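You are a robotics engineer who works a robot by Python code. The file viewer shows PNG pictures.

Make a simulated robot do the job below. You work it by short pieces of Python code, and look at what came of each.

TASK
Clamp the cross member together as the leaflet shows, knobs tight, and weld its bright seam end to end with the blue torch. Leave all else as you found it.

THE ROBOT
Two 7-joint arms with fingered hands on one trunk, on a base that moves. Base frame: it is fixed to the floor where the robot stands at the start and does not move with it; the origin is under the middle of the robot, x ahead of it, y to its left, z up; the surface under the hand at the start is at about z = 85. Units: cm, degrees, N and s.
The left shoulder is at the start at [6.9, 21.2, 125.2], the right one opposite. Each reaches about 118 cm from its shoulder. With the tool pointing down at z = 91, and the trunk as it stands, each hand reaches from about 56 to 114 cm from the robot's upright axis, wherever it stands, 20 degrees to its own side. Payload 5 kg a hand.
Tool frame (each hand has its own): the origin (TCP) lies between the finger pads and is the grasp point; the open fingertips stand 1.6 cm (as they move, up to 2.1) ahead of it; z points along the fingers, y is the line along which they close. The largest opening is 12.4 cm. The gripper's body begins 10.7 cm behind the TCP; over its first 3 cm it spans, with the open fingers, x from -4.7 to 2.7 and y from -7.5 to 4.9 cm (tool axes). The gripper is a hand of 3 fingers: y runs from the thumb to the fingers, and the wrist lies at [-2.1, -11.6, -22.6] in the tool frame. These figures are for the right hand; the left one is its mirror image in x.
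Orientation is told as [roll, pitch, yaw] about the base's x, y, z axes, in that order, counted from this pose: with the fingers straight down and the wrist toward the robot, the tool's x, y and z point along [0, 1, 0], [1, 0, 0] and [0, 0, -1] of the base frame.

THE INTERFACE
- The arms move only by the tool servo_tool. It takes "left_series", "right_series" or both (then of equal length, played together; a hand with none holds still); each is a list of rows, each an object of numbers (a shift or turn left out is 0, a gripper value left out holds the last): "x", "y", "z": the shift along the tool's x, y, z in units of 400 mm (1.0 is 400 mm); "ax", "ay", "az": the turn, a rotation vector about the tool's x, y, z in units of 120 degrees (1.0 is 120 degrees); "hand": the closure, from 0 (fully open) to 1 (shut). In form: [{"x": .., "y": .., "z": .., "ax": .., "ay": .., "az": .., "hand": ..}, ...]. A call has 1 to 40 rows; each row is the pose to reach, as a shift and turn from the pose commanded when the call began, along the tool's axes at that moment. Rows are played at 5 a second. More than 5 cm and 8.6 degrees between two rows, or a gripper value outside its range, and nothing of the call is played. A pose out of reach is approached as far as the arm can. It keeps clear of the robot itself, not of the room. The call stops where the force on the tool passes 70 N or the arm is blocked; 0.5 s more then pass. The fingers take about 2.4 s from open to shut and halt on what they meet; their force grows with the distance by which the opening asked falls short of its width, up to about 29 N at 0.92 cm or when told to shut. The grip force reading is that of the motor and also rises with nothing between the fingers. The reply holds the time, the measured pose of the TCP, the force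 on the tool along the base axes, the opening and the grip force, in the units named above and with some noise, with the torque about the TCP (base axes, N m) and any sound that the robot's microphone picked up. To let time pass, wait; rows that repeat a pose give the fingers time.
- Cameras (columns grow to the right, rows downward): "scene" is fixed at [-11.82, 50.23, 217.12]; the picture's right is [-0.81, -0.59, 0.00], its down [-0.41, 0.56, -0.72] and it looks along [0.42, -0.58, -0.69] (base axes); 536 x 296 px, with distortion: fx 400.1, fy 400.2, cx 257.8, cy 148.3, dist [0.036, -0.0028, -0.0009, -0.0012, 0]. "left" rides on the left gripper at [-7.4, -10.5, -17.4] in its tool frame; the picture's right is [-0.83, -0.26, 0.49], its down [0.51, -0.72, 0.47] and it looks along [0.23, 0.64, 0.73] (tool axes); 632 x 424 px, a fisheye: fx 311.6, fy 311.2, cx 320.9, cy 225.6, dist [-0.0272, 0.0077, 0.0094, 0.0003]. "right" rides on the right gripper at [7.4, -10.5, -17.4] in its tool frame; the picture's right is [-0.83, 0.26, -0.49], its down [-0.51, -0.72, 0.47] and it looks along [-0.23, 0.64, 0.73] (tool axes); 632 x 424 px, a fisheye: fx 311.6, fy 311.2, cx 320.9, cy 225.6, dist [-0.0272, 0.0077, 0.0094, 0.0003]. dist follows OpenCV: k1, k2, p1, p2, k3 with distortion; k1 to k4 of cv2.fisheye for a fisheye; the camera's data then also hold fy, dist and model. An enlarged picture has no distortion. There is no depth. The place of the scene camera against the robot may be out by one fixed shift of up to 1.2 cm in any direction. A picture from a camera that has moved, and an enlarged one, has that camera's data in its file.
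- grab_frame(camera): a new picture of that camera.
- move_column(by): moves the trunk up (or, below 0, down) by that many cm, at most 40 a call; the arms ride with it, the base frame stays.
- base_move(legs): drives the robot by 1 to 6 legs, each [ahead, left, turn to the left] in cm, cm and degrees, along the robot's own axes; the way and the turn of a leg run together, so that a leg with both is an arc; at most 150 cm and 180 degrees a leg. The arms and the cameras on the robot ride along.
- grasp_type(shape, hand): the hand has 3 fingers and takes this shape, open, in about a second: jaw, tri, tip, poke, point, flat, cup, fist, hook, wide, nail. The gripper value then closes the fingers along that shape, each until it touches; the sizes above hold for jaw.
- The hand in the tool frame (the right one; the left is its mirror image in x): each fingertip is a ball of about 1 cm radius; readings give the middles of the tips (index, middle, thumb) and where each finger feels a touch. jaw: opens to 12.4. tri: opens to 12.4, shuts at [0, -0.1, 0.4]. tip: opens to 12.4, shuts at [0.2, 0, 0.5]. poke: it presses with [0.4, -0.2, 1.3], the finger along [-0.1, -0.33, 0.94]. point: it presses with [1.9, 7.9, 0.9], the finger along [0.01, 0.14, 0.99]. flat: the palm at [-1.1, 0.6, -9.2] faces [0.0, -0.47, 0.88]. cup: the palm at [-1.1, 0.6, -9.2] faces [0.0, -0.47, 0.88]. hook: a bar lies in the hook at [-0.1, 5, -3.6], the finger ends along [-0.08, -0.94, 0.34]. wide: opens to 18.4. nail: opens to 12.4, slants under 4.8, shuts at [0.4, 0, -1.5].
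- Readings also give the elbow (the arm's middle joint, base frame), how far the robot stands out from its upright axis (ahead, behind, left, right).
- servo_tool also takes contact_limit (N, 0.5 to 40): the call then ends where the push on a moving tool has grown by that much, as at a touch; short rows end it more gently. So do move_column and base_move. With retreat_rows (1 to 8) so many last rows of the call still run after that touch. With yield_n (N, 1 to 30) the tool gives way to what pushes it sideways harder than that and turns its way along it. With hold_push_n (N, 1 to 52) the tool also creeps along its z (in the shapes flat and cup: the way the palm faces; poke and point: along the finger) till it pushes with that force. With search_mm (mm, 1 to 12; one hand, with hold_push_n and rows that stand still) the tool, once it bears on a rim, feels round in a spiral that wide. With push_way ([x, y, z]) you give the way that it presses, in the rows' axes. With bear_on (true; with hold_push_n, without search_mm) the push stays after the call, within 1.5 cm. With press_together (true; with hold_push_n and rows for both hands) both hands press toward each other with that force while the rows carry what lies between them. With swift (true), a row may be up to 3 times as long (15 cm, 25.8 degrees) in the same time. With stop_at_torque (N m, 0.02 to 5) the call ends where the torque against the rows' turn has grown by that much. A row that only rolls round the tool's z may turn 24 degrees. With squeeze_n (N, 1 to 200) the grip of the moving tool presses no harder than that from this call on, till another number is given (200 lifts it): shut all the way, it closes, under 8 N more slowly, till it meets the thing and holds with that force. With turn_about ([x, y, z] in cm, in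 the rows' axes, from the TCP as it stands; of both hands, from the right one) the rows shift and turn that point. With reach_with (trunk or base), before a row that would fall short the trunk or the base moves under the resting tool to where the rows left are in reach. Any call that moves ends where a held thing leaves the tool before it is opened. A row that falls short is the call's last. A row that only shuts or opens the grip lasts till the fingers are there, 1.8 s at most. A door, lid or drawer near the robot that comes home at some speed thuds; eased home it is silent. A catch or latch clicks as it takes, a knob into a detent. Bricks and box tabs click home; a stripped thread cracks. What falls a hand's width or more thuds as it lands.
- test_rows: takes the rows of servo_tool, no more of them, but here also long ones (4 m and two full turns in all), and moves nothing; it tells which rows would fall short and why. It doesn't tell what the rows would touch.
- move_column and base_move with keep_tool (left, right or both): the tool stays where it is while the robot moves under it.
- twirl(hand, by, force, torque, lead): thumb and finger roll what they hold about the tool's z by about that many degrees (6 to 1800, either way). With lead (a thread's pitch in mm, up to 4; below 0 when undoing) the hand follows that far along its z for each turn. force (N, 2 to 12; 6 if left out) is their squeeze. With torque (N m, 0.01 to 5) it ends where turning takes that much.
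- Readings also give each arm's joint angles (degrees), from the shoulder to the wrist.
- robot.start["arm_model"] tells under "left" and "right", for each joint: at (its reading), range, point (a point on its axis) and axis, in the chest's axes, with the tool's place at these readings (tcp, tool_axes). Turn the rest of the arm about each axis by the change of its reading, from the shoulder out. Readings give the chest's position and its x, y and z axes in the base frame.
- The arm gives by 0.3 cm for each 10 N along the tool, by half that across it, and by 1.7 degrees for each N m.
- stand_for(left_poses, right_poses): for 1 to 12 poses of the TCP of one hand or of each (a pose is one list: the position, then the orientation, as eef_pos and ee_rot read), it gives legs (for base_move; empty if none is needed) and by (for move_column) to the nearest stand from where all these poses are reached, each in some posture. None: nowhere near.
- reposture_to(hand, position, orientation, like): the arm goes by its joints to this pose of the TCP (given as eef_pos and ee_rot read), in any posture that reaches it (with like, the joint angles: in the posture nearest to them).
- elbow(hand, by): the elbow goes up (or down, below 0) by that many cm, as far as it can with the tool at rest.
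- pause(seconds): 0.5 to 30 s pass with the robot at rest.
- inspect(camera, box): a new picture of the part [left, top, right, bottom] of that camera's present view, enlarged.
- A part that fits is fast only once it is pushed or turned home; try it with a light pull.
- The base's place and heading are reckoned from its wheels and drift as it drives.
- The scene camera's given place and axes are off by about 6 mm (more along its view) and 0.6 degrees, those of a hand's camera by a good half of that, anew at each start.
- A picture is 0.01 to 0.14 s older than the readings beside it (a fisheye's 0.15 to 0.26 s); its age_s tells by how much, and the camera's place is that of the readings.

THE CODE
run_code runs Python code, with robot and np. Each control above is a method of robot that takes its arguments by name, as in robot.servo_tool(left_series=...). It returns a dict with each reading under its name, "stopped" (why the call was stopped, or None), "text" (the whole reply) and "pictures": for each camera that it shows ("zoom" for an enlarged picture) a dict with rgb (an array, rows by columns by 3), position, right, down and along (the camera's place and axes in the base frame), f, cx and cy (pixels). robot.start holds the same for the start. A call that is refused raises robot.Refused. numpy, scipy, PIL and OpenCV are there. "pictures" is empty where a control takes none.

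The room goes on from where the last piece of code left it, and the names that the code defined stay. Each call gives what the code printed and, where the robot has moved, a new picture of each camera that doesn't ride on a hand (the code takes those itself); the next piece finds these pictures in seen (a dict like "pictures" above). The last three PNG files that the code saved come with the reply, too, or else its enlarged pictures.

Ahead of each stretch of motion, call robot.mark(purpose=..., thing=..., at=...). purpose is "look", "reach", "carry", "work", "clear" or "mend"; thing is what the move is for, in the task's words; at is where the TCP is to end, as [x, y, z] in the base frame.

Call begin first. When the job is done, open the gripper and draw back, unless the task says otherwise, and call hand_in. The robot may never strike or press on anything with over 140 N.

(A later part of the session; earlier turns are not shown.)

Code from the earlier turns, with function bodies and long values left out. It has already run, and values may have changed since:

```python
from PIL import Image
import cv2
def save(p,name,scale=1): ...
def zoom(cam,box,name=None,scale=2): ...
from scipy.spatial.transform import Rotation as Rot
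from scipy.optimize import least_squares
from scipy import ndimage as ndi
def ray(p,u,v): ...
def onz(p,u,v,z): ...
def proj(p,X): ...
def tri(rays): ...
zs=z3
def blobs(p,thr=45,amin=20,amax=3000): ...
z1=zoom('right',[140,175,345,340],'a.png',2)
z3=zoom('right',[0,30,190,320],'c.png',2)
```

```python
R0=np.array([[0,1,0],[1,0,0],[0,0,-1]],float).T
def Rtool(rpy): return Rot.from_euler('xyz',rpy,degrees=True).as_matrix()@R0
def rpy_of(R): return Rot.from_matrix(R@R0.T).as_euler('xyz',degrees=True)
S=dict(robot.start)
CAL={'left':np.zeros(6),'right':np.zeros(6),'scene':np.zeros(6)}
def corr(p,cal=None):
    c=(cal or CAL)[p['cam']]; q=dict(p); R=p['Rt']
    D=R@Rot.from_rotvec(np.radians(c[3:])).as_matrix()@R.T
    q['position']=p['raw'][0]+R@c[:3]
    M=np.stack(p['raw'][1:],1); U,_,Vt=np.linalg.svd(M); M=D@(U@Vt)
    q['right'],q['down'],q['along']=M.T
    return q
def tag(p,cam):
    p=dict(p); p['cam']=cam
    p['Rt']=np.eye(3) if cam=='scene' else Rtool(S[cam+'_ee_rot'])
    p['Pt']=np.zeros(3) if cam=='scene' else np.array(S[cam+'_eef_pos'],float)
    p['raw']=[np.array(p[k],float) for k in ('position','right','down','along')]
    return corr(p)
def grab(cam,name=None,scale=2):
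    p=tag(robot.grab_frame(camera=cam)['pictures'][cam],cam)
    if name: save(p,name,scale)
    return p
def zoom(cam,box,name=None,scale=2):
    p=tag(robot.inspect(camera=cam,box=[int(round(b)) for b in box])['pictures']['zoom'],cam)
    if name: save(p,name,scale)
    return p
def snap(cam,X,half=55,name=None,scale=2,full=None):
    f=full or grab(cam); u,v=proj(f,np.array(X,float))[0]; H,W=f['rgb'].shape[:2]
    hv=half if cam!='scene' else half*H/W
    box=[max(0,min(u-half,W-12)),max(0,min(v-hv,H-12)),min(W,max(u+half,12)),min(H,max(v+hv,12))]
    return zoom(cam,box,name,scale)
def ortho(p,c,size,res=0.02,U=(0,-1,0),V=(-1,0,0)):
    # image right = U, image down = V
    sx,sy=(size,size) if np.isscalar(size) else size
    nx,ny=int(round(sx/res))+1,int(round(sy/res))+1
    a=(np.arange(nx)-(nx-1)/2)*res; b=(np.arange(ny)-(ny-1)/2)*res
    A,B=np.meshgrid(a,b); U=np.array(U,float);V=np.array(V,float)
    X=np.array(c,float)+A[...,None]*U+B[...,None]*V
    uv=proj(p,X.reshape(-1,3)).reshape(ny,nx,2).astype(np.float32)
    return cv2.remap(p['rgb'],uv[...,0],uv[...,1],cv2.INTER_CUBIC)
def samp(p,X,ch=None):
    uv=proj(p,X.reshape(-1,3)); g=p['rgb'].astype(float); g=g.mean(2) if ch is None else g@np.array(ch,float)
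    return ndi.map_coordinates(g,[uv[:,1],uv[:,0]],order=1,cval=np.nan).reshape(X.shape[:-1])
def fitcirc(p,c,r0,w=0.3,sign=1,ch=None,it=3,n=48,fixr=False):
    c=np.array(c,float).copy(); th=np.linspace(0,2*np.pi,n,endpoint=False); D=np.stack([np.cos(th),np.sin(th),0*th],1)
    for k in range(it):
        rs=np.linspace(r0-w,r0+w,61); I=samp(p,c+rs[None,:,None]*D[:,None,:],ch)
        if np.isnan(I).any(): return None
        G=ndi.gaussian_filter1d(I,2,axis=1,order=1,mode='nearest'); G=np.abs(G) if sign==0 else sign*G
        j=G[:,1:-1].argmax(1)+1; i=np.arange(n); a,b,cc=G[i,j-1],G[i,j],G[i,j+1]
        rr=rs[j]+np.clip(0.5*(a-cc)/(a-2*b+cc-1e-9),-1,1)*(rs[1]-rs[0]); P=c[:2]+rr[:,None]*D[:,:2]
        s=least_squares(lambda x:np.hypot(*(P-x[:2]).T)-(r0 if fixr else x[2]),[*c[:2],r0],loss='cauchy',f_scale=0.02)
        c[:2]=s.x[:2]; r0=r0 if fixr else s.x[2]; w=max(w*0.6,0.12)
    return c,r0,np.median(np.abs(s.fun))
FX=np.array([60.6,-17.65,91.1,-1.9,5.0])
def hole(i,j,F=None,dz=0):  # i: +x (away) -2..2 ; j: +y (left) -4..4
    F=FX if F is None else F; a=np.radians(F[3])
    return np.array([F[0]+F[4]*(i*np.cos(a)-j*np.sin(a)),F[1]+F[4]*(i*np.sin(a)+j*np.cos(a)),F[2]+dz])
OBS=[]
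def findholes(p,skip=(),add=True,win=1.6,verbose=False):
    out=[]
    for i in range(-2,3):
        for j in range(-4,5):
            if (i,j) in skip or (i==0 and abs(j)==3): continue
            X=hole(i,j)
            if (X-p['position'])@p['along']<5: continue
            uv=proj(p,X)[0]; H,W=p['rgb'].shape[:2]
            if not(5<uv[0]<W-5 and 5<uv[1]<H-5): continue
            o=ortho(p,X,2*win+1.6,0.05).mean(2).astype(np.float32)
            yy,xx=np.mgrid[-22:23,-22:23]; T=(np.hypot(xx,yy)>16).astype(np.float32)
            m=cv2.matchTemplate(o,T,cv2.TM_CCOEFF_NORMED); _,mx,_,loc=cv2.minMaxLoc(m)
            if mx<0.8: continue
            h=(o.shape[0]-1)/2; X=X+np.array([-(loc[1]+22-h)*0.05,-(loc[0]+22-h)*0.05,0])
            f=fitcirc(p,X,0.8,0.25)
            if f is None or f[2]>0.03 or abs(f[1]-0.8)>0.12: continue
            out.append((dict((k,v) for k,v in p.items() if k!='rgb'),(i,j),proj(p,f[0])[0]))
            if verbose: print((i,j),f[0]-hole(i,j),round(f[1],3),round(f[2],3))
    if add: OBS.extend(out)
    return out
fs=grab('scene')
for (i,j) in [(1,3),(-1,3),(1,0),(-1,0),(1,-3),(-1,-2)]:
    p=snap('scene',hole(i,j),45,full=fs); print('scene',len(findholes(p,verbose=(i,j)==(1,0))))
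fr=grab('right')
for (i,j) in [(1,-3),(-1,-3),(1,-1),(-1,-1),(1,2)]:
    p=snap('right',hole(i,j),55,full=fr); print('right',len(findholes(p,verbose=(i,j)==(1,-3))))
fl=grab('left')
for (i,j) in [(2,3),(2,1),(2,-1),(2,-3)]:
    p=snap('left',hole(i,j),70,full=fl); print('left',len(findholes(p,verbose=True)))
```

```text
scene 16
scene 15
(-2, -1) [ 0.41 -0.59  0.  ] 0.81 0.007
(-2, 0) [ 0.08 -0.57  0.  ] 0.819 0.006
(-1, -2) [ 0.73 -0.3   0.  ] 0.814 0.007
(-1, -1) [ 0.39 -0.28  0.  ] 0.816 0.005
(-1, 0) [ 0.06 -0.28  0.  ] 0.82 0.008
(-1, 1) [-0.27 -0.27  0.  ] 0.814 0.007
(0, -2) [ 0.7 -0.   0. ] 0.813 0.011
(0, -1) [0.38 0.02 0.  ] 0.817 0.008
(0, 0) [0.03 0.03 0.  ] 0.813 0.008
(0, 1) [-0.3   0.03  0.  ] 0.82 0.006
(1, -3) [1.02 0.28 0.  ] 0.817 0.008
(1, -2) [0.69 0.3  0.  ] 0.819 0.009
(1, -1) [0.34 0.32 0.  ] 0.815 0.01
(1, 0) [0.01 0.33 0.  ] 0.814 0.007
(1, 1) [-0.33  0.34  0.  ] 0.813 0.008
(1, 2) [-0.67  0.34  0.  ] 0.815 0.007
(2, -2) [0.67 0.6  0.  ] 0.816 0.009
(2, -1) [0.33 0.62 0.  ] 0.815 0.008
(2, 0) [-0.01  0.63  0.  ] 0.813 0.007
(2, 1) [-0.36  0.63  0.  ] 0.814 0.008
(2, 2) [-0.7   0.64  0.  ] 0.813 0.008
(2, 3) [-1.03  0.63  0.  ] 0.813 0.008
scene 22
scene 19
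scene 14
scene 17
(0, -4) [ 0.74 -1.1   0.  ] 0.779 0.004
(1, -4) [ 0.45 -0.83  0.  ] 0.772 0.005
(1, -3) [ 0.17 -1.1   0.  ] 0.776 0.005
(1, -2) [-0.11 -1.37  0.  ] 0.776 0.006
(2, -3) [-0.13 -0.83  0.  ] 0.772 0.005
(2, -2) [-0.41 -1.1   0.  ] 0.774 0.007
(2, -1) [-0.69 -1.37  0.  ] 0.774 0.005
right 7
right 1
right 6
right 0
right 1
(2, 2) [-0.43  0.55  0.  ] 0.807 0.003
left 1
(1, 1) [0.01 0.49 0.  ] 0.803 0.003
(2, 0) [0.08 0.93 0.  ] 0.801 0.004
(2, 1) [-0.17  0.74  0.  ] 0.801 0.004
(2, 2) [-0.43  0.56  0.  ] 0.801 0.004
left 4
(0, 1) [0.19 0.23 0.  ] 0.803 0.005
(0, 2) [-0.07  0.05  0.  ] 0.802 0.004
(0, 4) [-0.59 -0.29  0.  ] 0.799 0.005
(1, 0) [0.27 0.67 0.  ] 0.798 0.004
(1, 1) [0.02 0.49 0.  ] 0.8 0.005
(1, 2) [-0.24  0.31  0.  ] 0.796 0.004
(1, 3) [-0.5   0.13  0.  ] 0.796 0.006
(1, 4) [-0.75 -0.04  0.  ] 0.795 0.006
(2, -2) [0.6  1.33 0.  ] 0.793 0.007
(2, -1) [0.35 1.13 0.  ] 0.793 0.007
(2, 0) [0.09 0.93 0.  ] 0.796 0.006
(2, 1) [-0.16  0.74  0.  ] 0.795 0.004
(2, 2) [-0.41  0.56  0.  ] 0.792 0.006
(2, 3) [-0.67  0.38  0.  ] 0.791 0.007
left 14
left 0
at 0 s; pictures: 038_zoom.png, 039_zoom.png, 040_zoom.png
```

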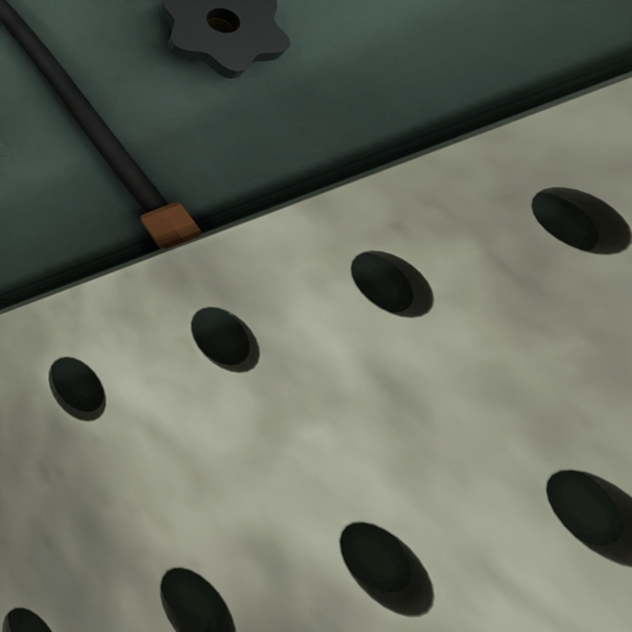

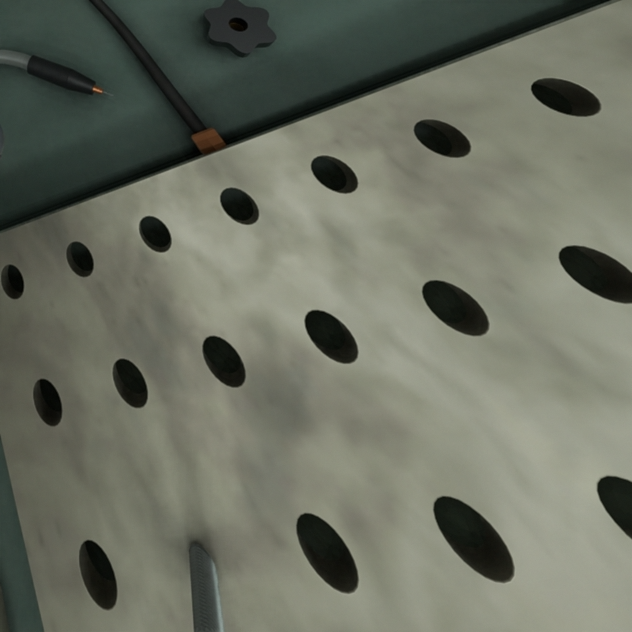

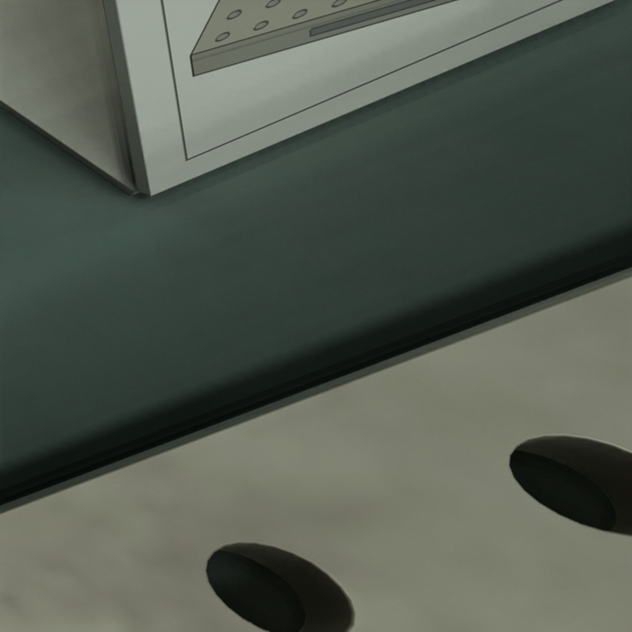

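```python
def solve(verbose=True,obs=None,pitch_sd=0.1):
    global FX
    obs=OBS if obs is None else obs
    groups={}
    for p,ij,uv in obs: groups.setdefault((p['cam'],tuple(p['raw'][0]),tuple(p['raw'][3])),[p,[],[]]); g=groups[(p['cam'],tuple(p['raw'][0]),tuple(p['raw'][3]))]; g[1].append(ij); g[2].append(uv)
    stations=sorted({(g[0]['cam'],tuple(g[0]['Pt'])) for g in groups.values() if g[0]['cam']!='scene'})
    def unpack(x): return x[:5],{'left':x[5:11],'right':x[11:17],'scene':x[17:23]},x[23:].reshape(-1,6)
    def res(x,detail=False):
        F,cal,st=unpack(x); r=[]
        for p,ijs,uvs in groups.values():
            c=dict(cal)
            if p['cam']!='scene': c[p['cam']]=cal[p['cam']]+st[stations.index((p['cam'],tuple(p['Pt'])))]
            q=corr(p,c); X=np.array([hole(*ij,F) for ij in ijs]); d=np.linalg.norm(X-q['position'],axis=1)
            e=(proj(q,X)-np.array(uvs))*d[:,None]/q['f']
            r.append(e.ravel()/0.03)
            if detail: print(p['cam'],len(ijs),np.abs(e).mean().round(3),end='; ')
        for k in ('left','right'): r.append(cal[k]/[.25,.25,.25,.3,.3,.3])
        r.append(cal['scene']/[.9,.9,.9,.5,.5,.5]); r.append([(F[4]-5)/pitch_sd]); r.append((st/[.02,.02,.02,.04,.04,.04]).ravel())
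        return np.concatenate(r)
    s=least_squares(res,np.r_[FX,CAL['left'],CAL['right'],CAL['scene'],np.zeros(6*len(stations))],loss='soft_l1',f_scale=2)
    F,cal,st=unpack(s.x); FX=F.copy(); CAL.update(cal)
    sd=np.sqrt(np.diag(np.linalg.inv(s.jac.T@s.jac)))
    if verbose:
        res(s.x,True); print('\nFX',FX.round(3).tolist(),sd[:5]); print(CAL); print(sd[5:11],sd[11:17]); print('station dev',np.abs(st).max(0))
solve()
OBS=[]
fs=grab('scene')
for (i,j) in [(1,3),(-1,3),(1,0),(-1,0),(1,-3),(-1,-2)]:
    p=snap('scene',hole(i,j),45,full=fs); print('scene',len(findholes(p)))
fr=grab('right')
for (i,j) in [(1,-3),(-1,-4),(1,-1),(-1,-2),(1,2)]:
    p=snap('right',hole(i,j),65,full=fr); print('right',len(findholes(p)))
fl=grab('left')
for (i,j) in [(2,1),(2,-1)]:
    p=snap('left',hole(i,j),70,full=fl); print('left',len(findholes(p)))
solve()
```

```text
scene 103 0.0; right 15 0.001; left 19 0.0; 
FX [48.426, -10.775, 118.7, 7.497, 0.0] [  0.44   0.44   0.18 388.53   0.  ]
{'left': array([ -0.52, -25.32,  -0.03,  -0.  ,   0.  ,   0.  ]), 'right': array([42.97,  0.52, -0.11, -0.  , -0.  , -0.  ]), 'scene': array([ 60.24, -61.  , -98.41,  -0.  ,  -0.  ,  -0.  ])}
[0.43 0.44 0.18 0.3  0.3  0.3 ] [0.44 0.43 0.18 0.3  0.3  0.3 ]
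station dev [0. 0. 0. 0. 0. 0.]
scene 0
scene 0
scene 0
scene 0
scene 0
scene 0
right 0
right 0
right 0
right 0
right 0
Traceback (most recent call last):
  File "code10", line 36, in <module>
    p=snap('left',hole(i,j),70,full=fl); print('left',len(findholes(p)))
  File "code9", line 32, in snap
    return zoom(cam,box,name,scale)
  File "code9", line 25, in zoom
    p=tag(robot.inspect(camera=cam,box=[int(round(b)) for b in box])['pictures']['zoom'],cam)
          ~~~~~~~~~~~~~^^^^^^^^^^^^^^^^^^^^^^^^^^^^^^^^^^^^^^^^^^^^^
Refused: the op, or a key or number that it needs
at 0 s; pictures: 051_zoom.png, 052_zoom.png, 053_zoom.png
```

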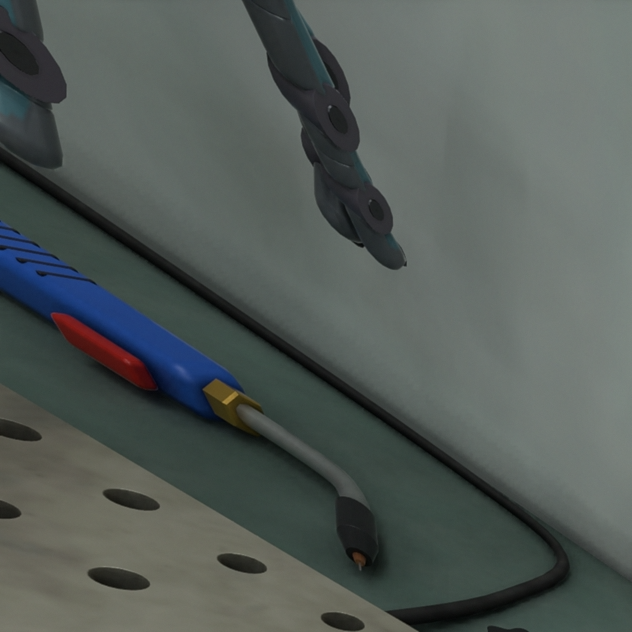

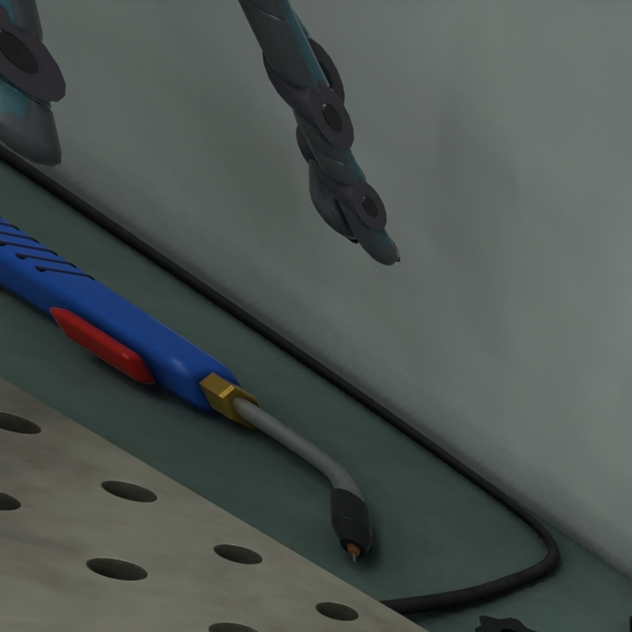

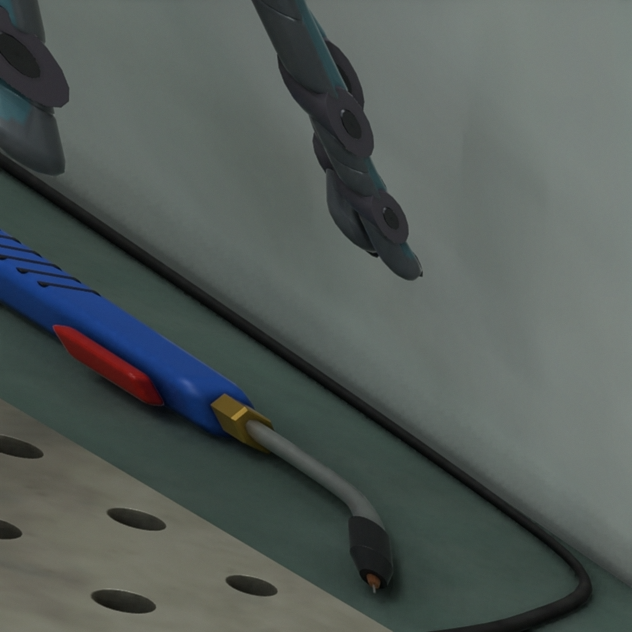

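```python
FX=np.array([60.6,-17.65,91.1,1.8,5.0])
for k in CAL: CAL[k]=np.zeros(6)
def solve(verbose=True,obs=None,pitch_sd=0.05):
    global FX
    obs=OBS if obs is None else obs
    groups={}
    for p,ij,uv in obs:
        g=groups.setdefault((p['cam'],tuple(p['raw'][0]),tuple(p['raw'][3]),p['cx']),[p,[],[],[]]); g[1].append(ij); g[2].append(uv); g[3].append(np.linalg.norm(hole(*ij)-p['raw'][0]))
    stations=sorted({(g[0]['cam'],tuple(g[0]['Pt'])) for g in groups.values() if g[0]['cam']!='scene'})
    def unpack(x): return x[:5],{'left':x[5:11],'right':x[11:17],'scene':x[17:23]},x[23:].reshape(-1,6)
    def res(x,detail=False):
        F,cal,st=unpack(x); r=[]
        for p,ijs,uvs,d in groups.values():
            c=dict(cal)
            if p['cam']!='scene': c[p['cam']]=cal[p['cam']]+st[stations.index((p['cam'],tuple(p['Pt'])))]
            q=corr(p,c); X=np.array([hole(*ij,F) for ij in ijs])
            e=(proj(q,X)-np.array(uvs))*np.array(d)[:,None]/q['f']
            r.append(np.arcsinh(e.ravel()/0.06)*2)
            if detail: print(p['cam'][0],len(ijs),np.abs(e).mean().round(3),end='; ')
        for k in ('left','right'): r.append(cal[k]/[.25,.25,.25,.3,.3,.3])
        r.append(cal['scene']/[.9,.9,.9,.5,.5,.5]); r.append([(F[4]-5)/pitch_sd]); r.append((st/[.02,.02,.02,.04,.04,.04]).ravel())
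        return np.concatenate(r)
    s=least_squares(res,np.r_[FX,CAL['left'],CAL['right'],CAL['scene'],np.zeros(6*len(stations))])
    F,cal,st=unpack(s.x); FX=F.copy(); CAL.update(cal)
    sd=np.sqrt(np.diag(np.linalg.inv(s.jac.T@s.jac)))
    if verbose:
        res(s.x,True); print('\nFX',FX.round(3).tolist(),sd[:5]); print(CAL); print(sd[5:11],sd[11:17]); print('station dev',np.abs(st).max(0))
OBS=[]
fs=grab('scene')
for (i,j) in [(1,3),(-1,3),(1,0),(-1,0),(1,-3),(-1,-2)]:
    p=snap('scene',hole(i,j),45,full=fs); print('scene',len(findholes(p)))
fr=grab('right')
for (i,j) in [(1,-3),(-1,-4),(1,-1),(-1,-2),(1,2)]:
    p=snap('right',hole(i,j),65,full=fr); print('right',len(findholes(p)))
fl=grab('left')
for (i,j) in [(2,1),(2,-1)]:
    p=snap('left',hole(i,j),70,full=fl); print('left',len(findholes(p)))
solve()
save(grab('scene'),'a.png',2)
```

```text
scene 15
scene 15
scene 22
scene 19
scene 14
scene 18
right 6
right 6
right 3
right 1
right 0
left 3
left 14
s 15 0.006; s 15 0.01; s 22 0.008; s 19 0.008; s 14 0.006; s 18 0.007; r 6 0.004; r 6 0.003; r 3 0.006; r 1 0.002; l 3 0.011; l 14 0.005; 
FX [60.93, -17.731, 89.733, 1.389, 5.01] [0.18 0.18 0.23 0.17 0.02]
{'left': array([-0.07,  0.21,  0.22, -0.26, -0.13, -0.34]), 'right': array([ 0.12, -0.21, -0.21, -0.3 , -0.04,  0.09]), 'scene': array([-0.05, -0.67,  0.16,  0.58, -0.03, -0.19])}
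[0.2  0.2  0.18 0.1  0.08 0.17] [0.21 0.19 0.18 0.1  0.16 0.17]
station dev [0.   0.   0.   0.01 0.   0.01]
at 0 s; pictures: a.png
```

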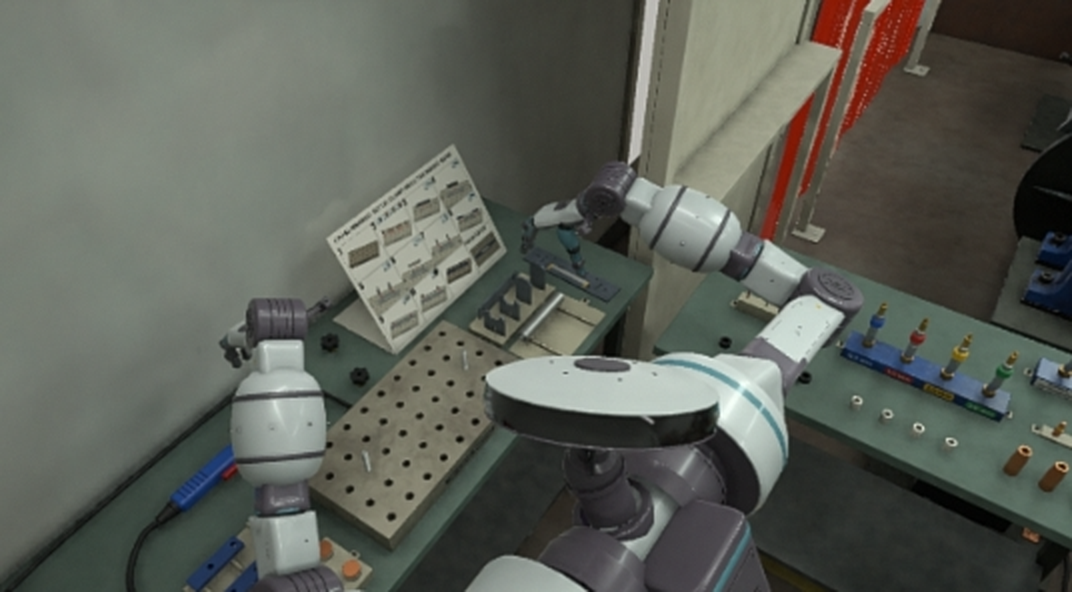

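```python
fs=grab('scene')
p=zoom('scene',[80,240,200,296])
for n,(u,v,z) in dict(or1=(920,432,89.5),or2=(1066,548,89.5),s1h=(406,411,87.5),s1m=(281,535,87.5),s2m=(408,679,87.5),rackc=(1185,555,87.5)).items(): print(n,onz(p,u/2.5,v/2.5,z))
p=zoom('scene',[20,60,350,296])
o=ortho(p,[68,-20,86],(140,64),0.1)
Image.fromarray(o).save('a.png')
def rows_to(hand,P,R,P0=None,Rr=None):
    P0=np.array(S[hand+'_eef_pos']) if P0 is None else P0; Rr=Rtool(S[hand+'_ee_rot']) if Rr is None else Rr
    d=Rr.T@(np.array(P)-P0)/40; a=np.degrees(Rot.from_matrix(Rr.T@R).as_rotvec())/120
    return dict(x=d[0],y=d[1],z=d[2],ax=a[0],ay=a[1],az=a[2])
for P in [(50,12,100),(50,12,89),(48,22,89),(61,2,92),(61,-38,92)]:
    print(P,robot.test_rows(left_series=[rows_to('left',P,Rtool([0,0,0]))])['text'])
for P,y in [((55,-72,86),-90),((55,-72,86),90),((61,-18,93),0),((61,-38,92),0),((61,-23,97),90)]:
    print(P,y,robot.test_rows(right_series=[rows_to('right',P,Rtool([0,0,y]))])['text'])
```

```text
or1 [55.84 12.95 89.5 ]
or2 [49.52 13.1  89.5 ]
s1h [70.56 21.23 87.5 ]
s1m [70.42 26.23 87.5 ]
s2m [63.62 27.03 87.5 ]
rackc [47.35 10.58 87.5 ]
(50, 12, 100) left hand would fall short: row 1 (row 1: joint 4 at its end (1 is at the shoulder); short by 3.2 cm and 0.0 degrees; the last pose is in reach with the trunk moved by 10.0 cm; with reach_with the robot looks for a place from which the rows are in reach)
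left fingertips at the last pose, as now bent (base frame): [[57.1, 11.0, 99.6], [57.1, 13.5, 99.5], [42.8, 11.9, 99.7]]
(50, 12, 89) left hand would fall short: row 1 (row 1: joint 4 at its end (1 is at the shoulder); short by 0.6 cm and 0.0 degrees; the last pose is in reach with the trunk moved by 5.0 cm; with reach_with the robot looks for a place from which the rows are in reach)
left fingertips at the last pose, as now bent (base frame): [[57.1, 11.0, 88.6], [57.1, 13.5, 88.5], [42.8, 11.9, 88.7]]
(48, 22, 89) left hand would fall short: row 1 (row 1: joint 4 at its end (1 is at the shoulder); short by 4.6 cm and 0.0 degrees; the last pose is in reach with the trunk moved by 5.0 cm; with reach_with the robot looks for a place from which the rows are in reach)
left fingertips at the last pose, as now bent (base frame): [[55.1, 21.0, 88.5], [55.1, 23.5, 88.4], [40.8, 21.9, 88.7]]
(61, 2, 92) every row is in reach
left fingertips at the last pose, as now bent (base frame): [[68.1, 1.0, 91.6], [68.1, 3.5, 91.5], [53.8, 1.9, 91.8]]
(61, -38, 92) every row is in reach
left fingertips at the last pose, as now bent (base frame): [[68.1, -39.0, 91.6], [68.1, -36.5, 91.5], [53.8, -38.1, 91.8]]
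(55, -72, 86) -90 every row is in reach
right fingertips at the last pose, as now bent (base frame): [[55.8, -79.0, 85.5], [53.3, -79.1, 85.4], [54.9, -64.7, 85.7]]
(55, -72, 86) 90 every row is in reach
right fingertips at the last pose, as now bent (base frame): [[54.0, -64.8, 85.5], [56.5, -64.7, 85.4], [54.9, -79.1, 85.7]]
(61, -18, 93) 0 every row is in reach
right fingertips at the last pose, as now bent (base frame): [[68.0, -17.0, 92.5], [68.1, -19.5, 92.4], [53.7, -17.9, 92.7]]
(61, -38, 92) 0 every row is in reach
right fingertips at the last pose, as now bent (base frame): [[68.0, -37.0, 91.5], [68.1, -39.5, 91.4], [53.7, -37.9, 91.7]]
(61, -23, 97) 90 every row is in reach
right fingertips at the last pose, as now bent (base frame): [[60.0, -15.8, 96.5], [62.5, -15.7, 96.4], [60.9, -30.1, 96.7]]
at 0 s; pictures: scene, a.png
```

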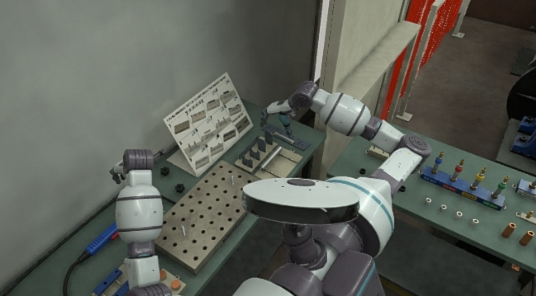

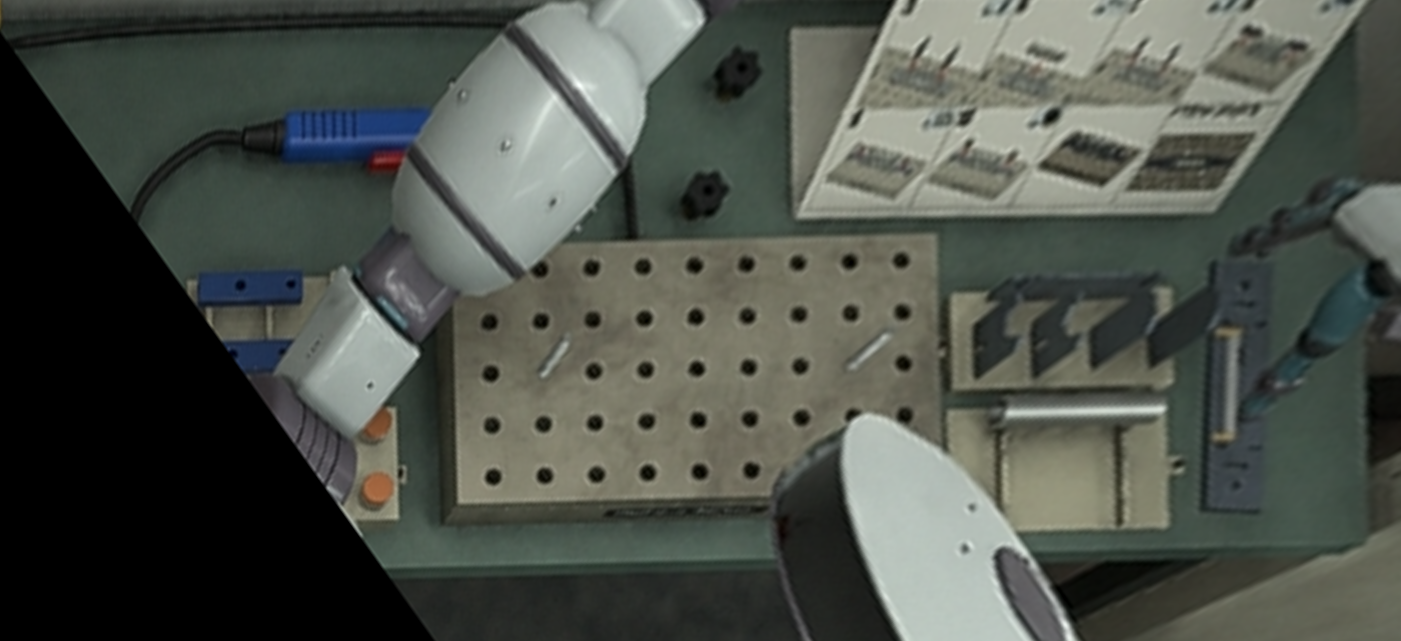

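```python
Lp=[[49.5,13,89,0,0,0],[49.5,26,89,0,0,0],[49.5,26,99,0,0,0],[49.5,13,100,0,0,0],[61,-38,92,0,0,0],[61,2,92,0,0,0],[89,-22,87,0,0,0],[86,9,87,0,0,0],[70,26,87,0,0,0]]
Rp=[[57,-74,86,0,0,-90],[61,-18,93,0,0,0],[70,-55,89,0,0,0],[55,-55,88,0,0,0],[61,-18,105,0,0,0]]
print(robot.stand_for(left_poses=Lp,right_poses=Rp)['text'])
```

```text
legs: [[7.5, -22.5, 0.0]]
by: 10.0
at 0 s; pictures: scene
```

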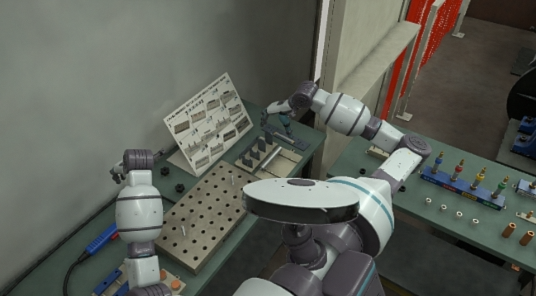

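```python
for q in Lp: print('L',q,robot.stand_for(left_poses=[q,[49.5,13,97,0,0,0]])['text'].replace('\n',' '))
for q in Rp: print('R',q,robot.stand_for(left_poses=[[49.5,13,97,0,0,0]],right_poses=[q])['text'].replace('\n',' '))
for q in [[49.5,26,97,0,0,0],[49.5,26,97,0,0,-30],[49.5,26,97,0,0,30],[49.5,26,97,0,0,-60]]: print(q,robot.stand_for(left_poses=[q])['text'].replace('\n',' '))
p=zoom('scene',[200,60,536,296])
o=ortho(p,[0,-60,85],(140,120),0.15)
Image.fromarray(o).save('a.png')
```

```text
L [49.5, 13, 89, 0, 0, 0] legs: [] by: 10.0
L [49.5, 26, 89, 0, 0, 0] legs: [] by: 10.0
L [49.5, 26, 99, 0, 0, 0] legs: [] by: 10.0
L [49.5, 13, 100, 0, 0, 0] legs: [] by: 10.0
L [61, -38, 92, 0, 0, 0] legs: [[-7.5, -7.5, 0.0]] by: 0.0
L [61, 2, 92, 0, 0, 0] legs: [] by: 10.0
L [89, -22, 87, 0, 0, 0] legs: [[0.0, -22.5, 0.0]] by: 0.0
L [86, 9, 87, 0, 0, 0] legs: [[-7.5, 0.0, 0.0]] by: -10.0
L [70, 26, 87, 0, 0, 0] legs: [] by: 10.0
R [57, -74, 86, 0, 0, -90] legs: [] by: 10.0
R [61, -18, 93, 0, 0, 0] legs: [] by: 10.0
R [70, -55, 89, 0, 0, 0] legs: [] by: 10.0
R [55, -55, 88, 0, 0, 0] legs: [] by: 10.0
R [61, -18, 105, 0, 0, 0] legs: [] by: 10.0
[49.5, 26, 97, 0, 0, 0] legs: [] by: 10.0
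[49.5, 26, 97, 0, 0, -30] legs: [] by: 0.0
[49.5, 26, 97, 0, 0, 30] legs: [] by: 10.0
[49.5, 26, 97, 0, 0, -60] legs: [] by: 0.0
at 0 s; pictures: scene, a.png
```

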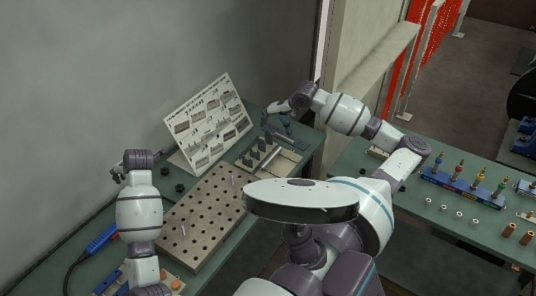

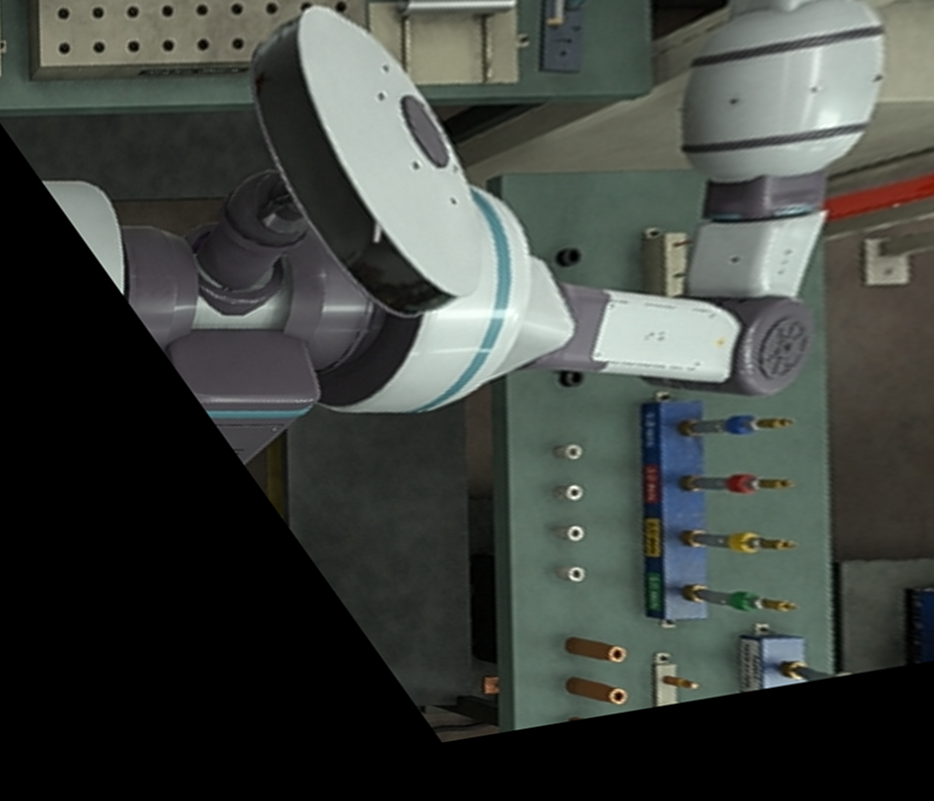

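```python
p=zoom('left',[60,340,200,424])
for n,(u,v,z) in dict(wcorner=(668,985,85.5),wfar=(778,510,85.5),wside=(240,1195,85.5),plug=(600,860,89)).items(): print(n,onz(p,u/2,v/2,z))
print([grab('left')['raw'][0] for _ in range(3)])
fr=grab('right')
R1=[snap('right',X,50,full=fr) for X in [(66,-46,89),(66,-52,89),(66,-58,89),(65,-64,89),(56,-48,87),(56,-62,87),(48,-73,85.5)]]
fl=grab('left')
L1=[snap('left',X,50,full=fl) for X in [(78,-19,87),(90,-22,87),(80,-8,86),(86,0,86),(86,15,86)]]
L1.append(zoom('left',[170,290,480,424]))
fs=grab('scene')
S1=[snap('scene',X,45,full=fs) for X in [(66,-50,89),(64,-62,89),(58,-73,85.5),(82,-20,87)]]
save(S1[2],'a.png',2.5)
p=zoom('left',[0,200,200,424],'b.png')
```

```text
wcorner [79.74 53.57 85.5 ]
wfar [93.65 53.67 85.5 ]
wside [78.87 78.99 85.5 ]
plug [83.2 52.5 89. ]
[array([ 73.75, -10.25, 118.67]), array([ 73.75, -10.25, 118.67]), array([ 73.75, -10.25, 118.67])]
at 0 s; pictures: a.png, b.png
```

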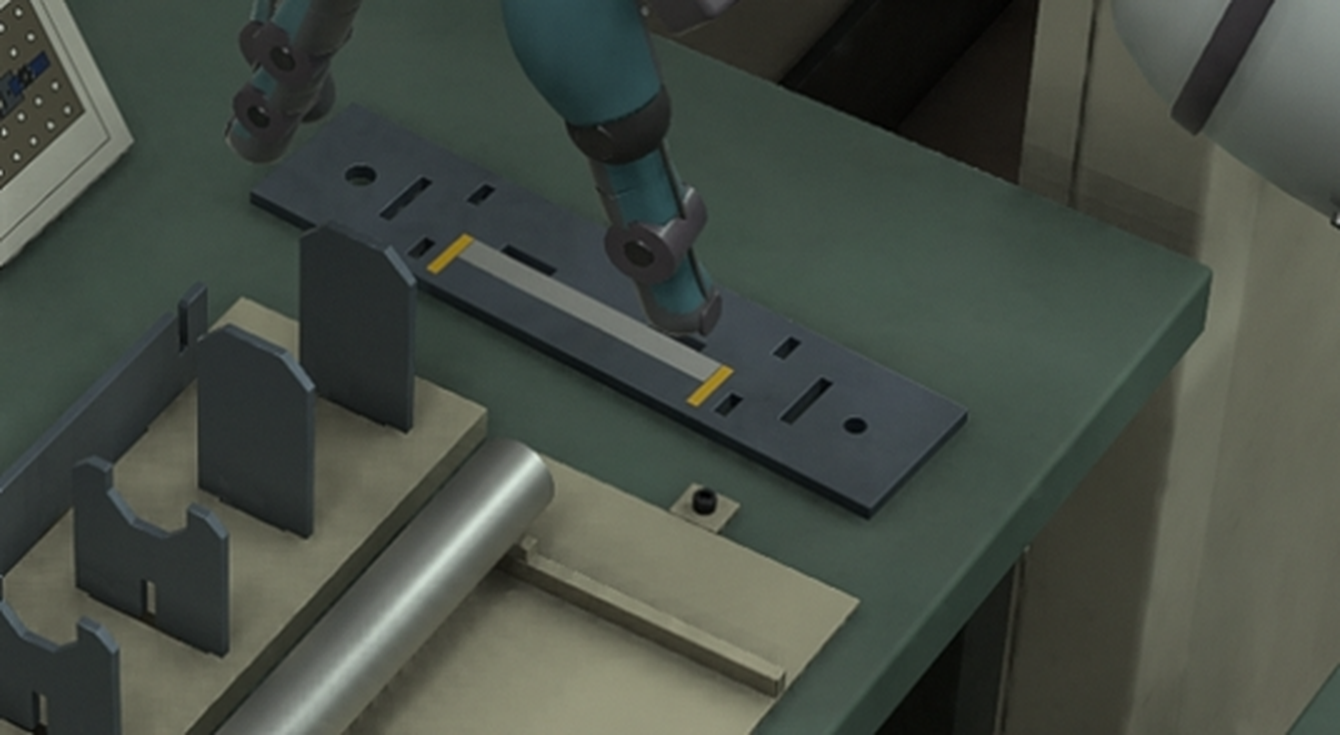

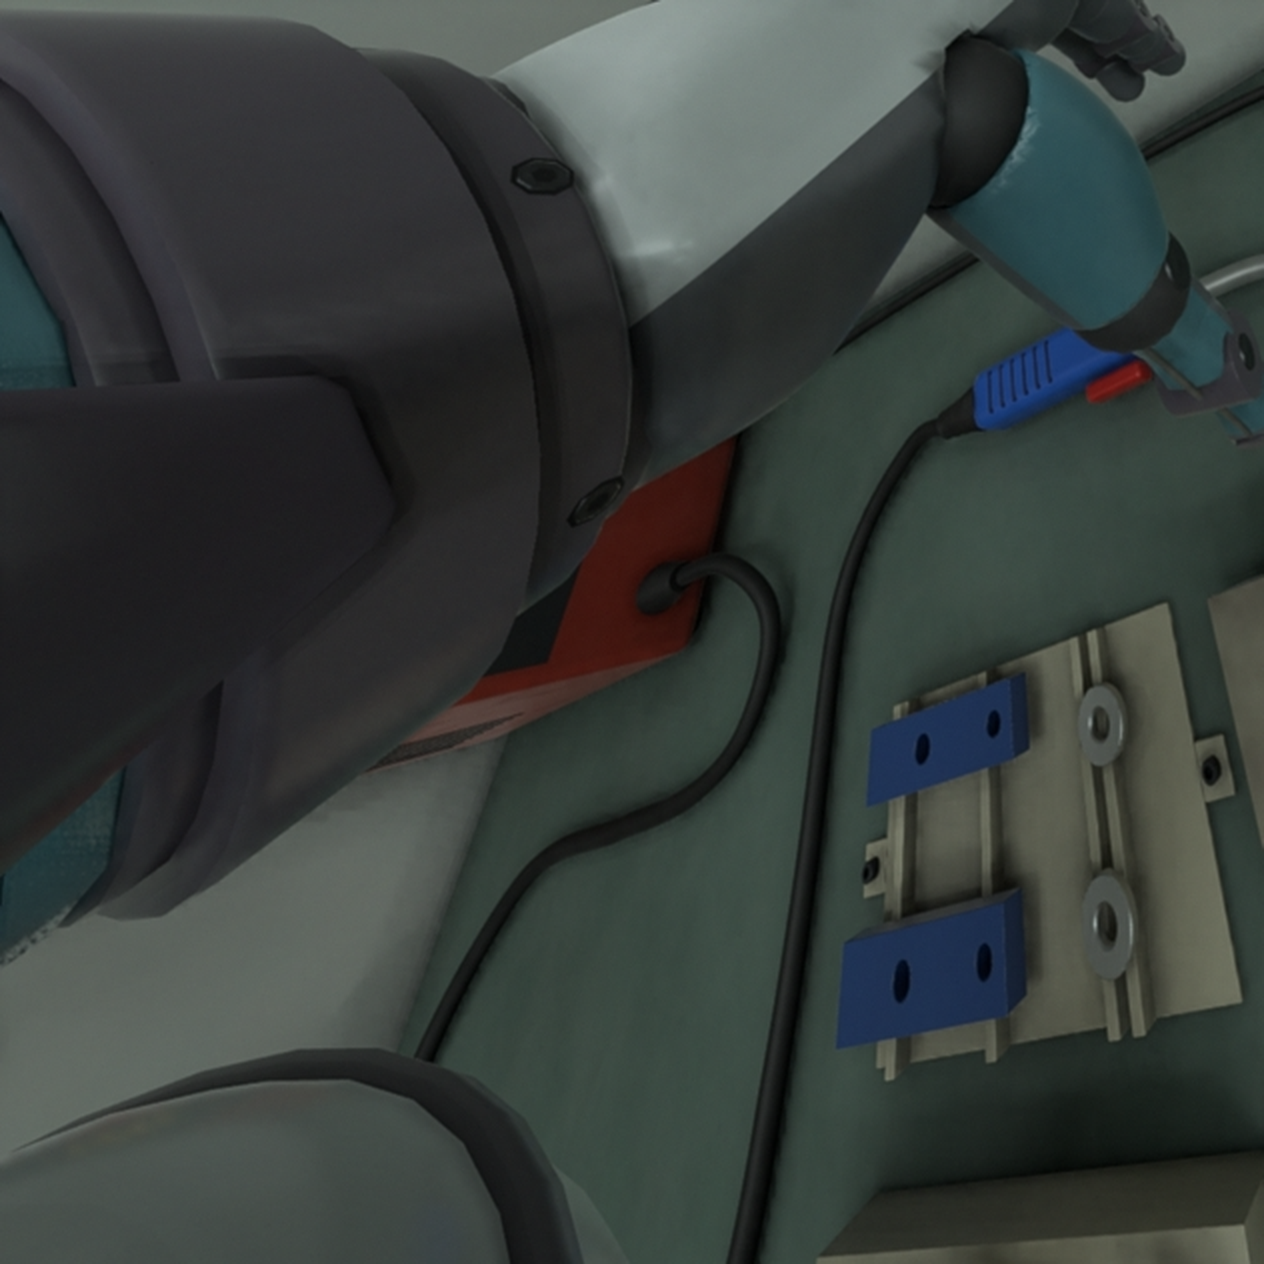

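```python
def upd(r,show=True,hand=None):
    for k,v in r.items():
        if k not in('pictures','text'): S[k]=v
    if show:
        for h in ([hand] if hand else ['left','right']):
            print(h,'pos',S[h+'_eef_pos'],'rot',S[h+'_ee_rot'],'F',S[h+'_wrist_force'],'T',S[h+'_ft_torque'],'w',S[h+'_gripper_width'],'gf',S[h+'_grasp_force'],'elb',S[h+'_elbow'],'| t',S['clock'],'stopped:',r['stopped'])
        known=('clock','left_','right_','trunk travel','robot x','stands out','chest ')
        for l in r['text'].split('\n'):
            if not l.startswith(known) or 'touch' in l or 'mean' in l: print('   >',l)
    return r
robot.mark(purpose='reach',thing='locator pins',at=[55.8,13,100])
r=upd(robot.move_column(by=10))
print(r['text'])
```

```text
left pos [84.5, -3.04, 110.9] rot [0.1, 0.4, -0.1] F [0.1, -1.0, 0.2] T [0.02, 0.03, 0.02] w 12.36 gf 0.1 elb [41.63, 19.15, 109.15] | t 1.8 stopped: None
right pos [58.65, -61.16, 110.96] rot [-0.2, 0.0, 0.0] F [-0.8, 0.5, 0.5] T [-0.05, 0.04, -0.01] w 12.37 gf 0.1 elb [4.95, -66.32, 119.64] | t 1.8 stopped: None
clock: 1.8
left_eef_pos: [84.5, -3.04, 110.9]
left_ee_rot: [0.1, 0.4, -0.1]
left_wrist_force: [0.1, -1.0, 0.2]
left_ft_torque: [0.02, 0.03, 0.02]
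left_gripper_width: 12.36
left_grasp_force: 0.1
left_shape: jaw
left_fingertips: [[-0.92, 7.17, 0.44], [1.6, 7.19, 0.48], [-0.07, -7.21, 0.2]]
left_joint angles: [63.0, -0.5, -27.4, 81.9, 6.6, -95.5, 27.2]
left_elbow: [41.63, 19.15, 109.15]
right_eef_pos: [58.65, -61.16, 110.96]
right_ee_rot: [-0.2, 0.0, 0.0]
right_wrist_force: [-0.8, 0.5, 0.5]
right_ft_torque: [-0.05, 0.04, -0.01]
right_gripper_width: 12.37
right_grasp_force: 0.1
right_shape: jaw
right_fingertips: [[0.88, 7.07, 0.45], [-1.66, 7.16, 0.51], [-0.02, -7.21, 0.19]]
right_joint angles: [9.3, 68.5, 17.6, 105.5, 66.6, -73.2, 8.4]
right_elbow: [4.95, -66.32, 119.64]
trunk travel left (down, up): [-54.6, 1.8]
robot x, y, heading: [-0.26, 0.08, 0.0]
stands out: [94.0, 26.0, 28.5, 74.4]
chest position: [-0.0, -0.07, 136.59]
chest axes: [[0.9811, 0.0002, -0.1935], [-0.0001, 1.0, 0.0005], [0.1935, -0.0004, 0.9811]]
at 2 s; pictures: scene
```

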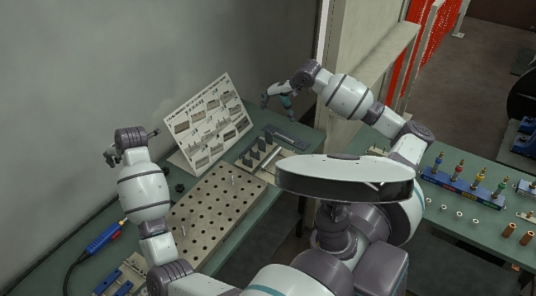

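```python
fr=grab('right')
for (i,j) in [(1,-3),(-1,-4),(1,-1),(-1,-2),(1,2),(-1,1)]:
    p=snap('right',hole(i,j),55,full=fr); print('right',len(findholes(p)))
fl=grab('left')
for (i,j) in [(2,3),(2,1),(2,-1)]:
    try:
        p=snap('left',hole(i,j),90,full=fl); print('left',len(findholes(p)))
    except Exception as e: print(e)
solve()
R2=[snap('right',X,40,full=fr) for X in [(66,-46,89),(66,-52,89),(66,-58,89),(65,-64,89),(56,-48,87),(56,-62,87),(48,-73,85.5),(66,-73,85.5)]]
L2=[snap('left',X,45,full=fl) for X in [(78,-19,87),(90,-22,87),(80,-8,86),(86,0,86),(86,15,86)]]
fs=grab('scene')
S2=[snap('scene',X,45,full=fs) for X in [(58,-73,85.5),(67,18,87),(85,12,86),(54,-55,87)]]
save(S2[0],'a.png',2.5);save(S2[1],'b.png',2.5); save(fr,'c.png',2)
```

```text
right 13
right 9
right 17
right 11
right 14
right 8
left 4
left 12
left 24
s 15 0.006; s 15 0.01; s 22 0.008; s 19 0.008; s 14 0.006; s 18 0.007; r 6 0.009; r 6 0.01; r 3 0.009; r 1 0.004; l 3 0.016; l 14 0.006; r 13 0.007; r 9 0.005; r 17 0.01; r 11 0.007; r 14 0.026; r 8 0.014; l 4 0.012; l 12 0.006; l 24 0.01; 
FX [61.045, -17.749, 89.792, 1.402, 5.002] [0.18 0.18 0.19 0.17 0.01]
{'left': array([-0.05,  0.21,  0.22, -0.17, -0.15, -0.33]), 'right': array([ 0.08, -0.22, -0.14, -0.32,  0.2 ,  0.07]), 'scene': array([ 0.15, -0.8 ,  0.04,  0.58, -0.03, -0.17])}
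[0.18 0.18 0.17 0.06 0.05 0.17] [0.19 0.19 0.17 0.04 0.04 0.17]
station dev [0.02 0.07 0.01 0.13 0.05 0.07]
at 2 s; pictures: a.png, b.png, c.png
```

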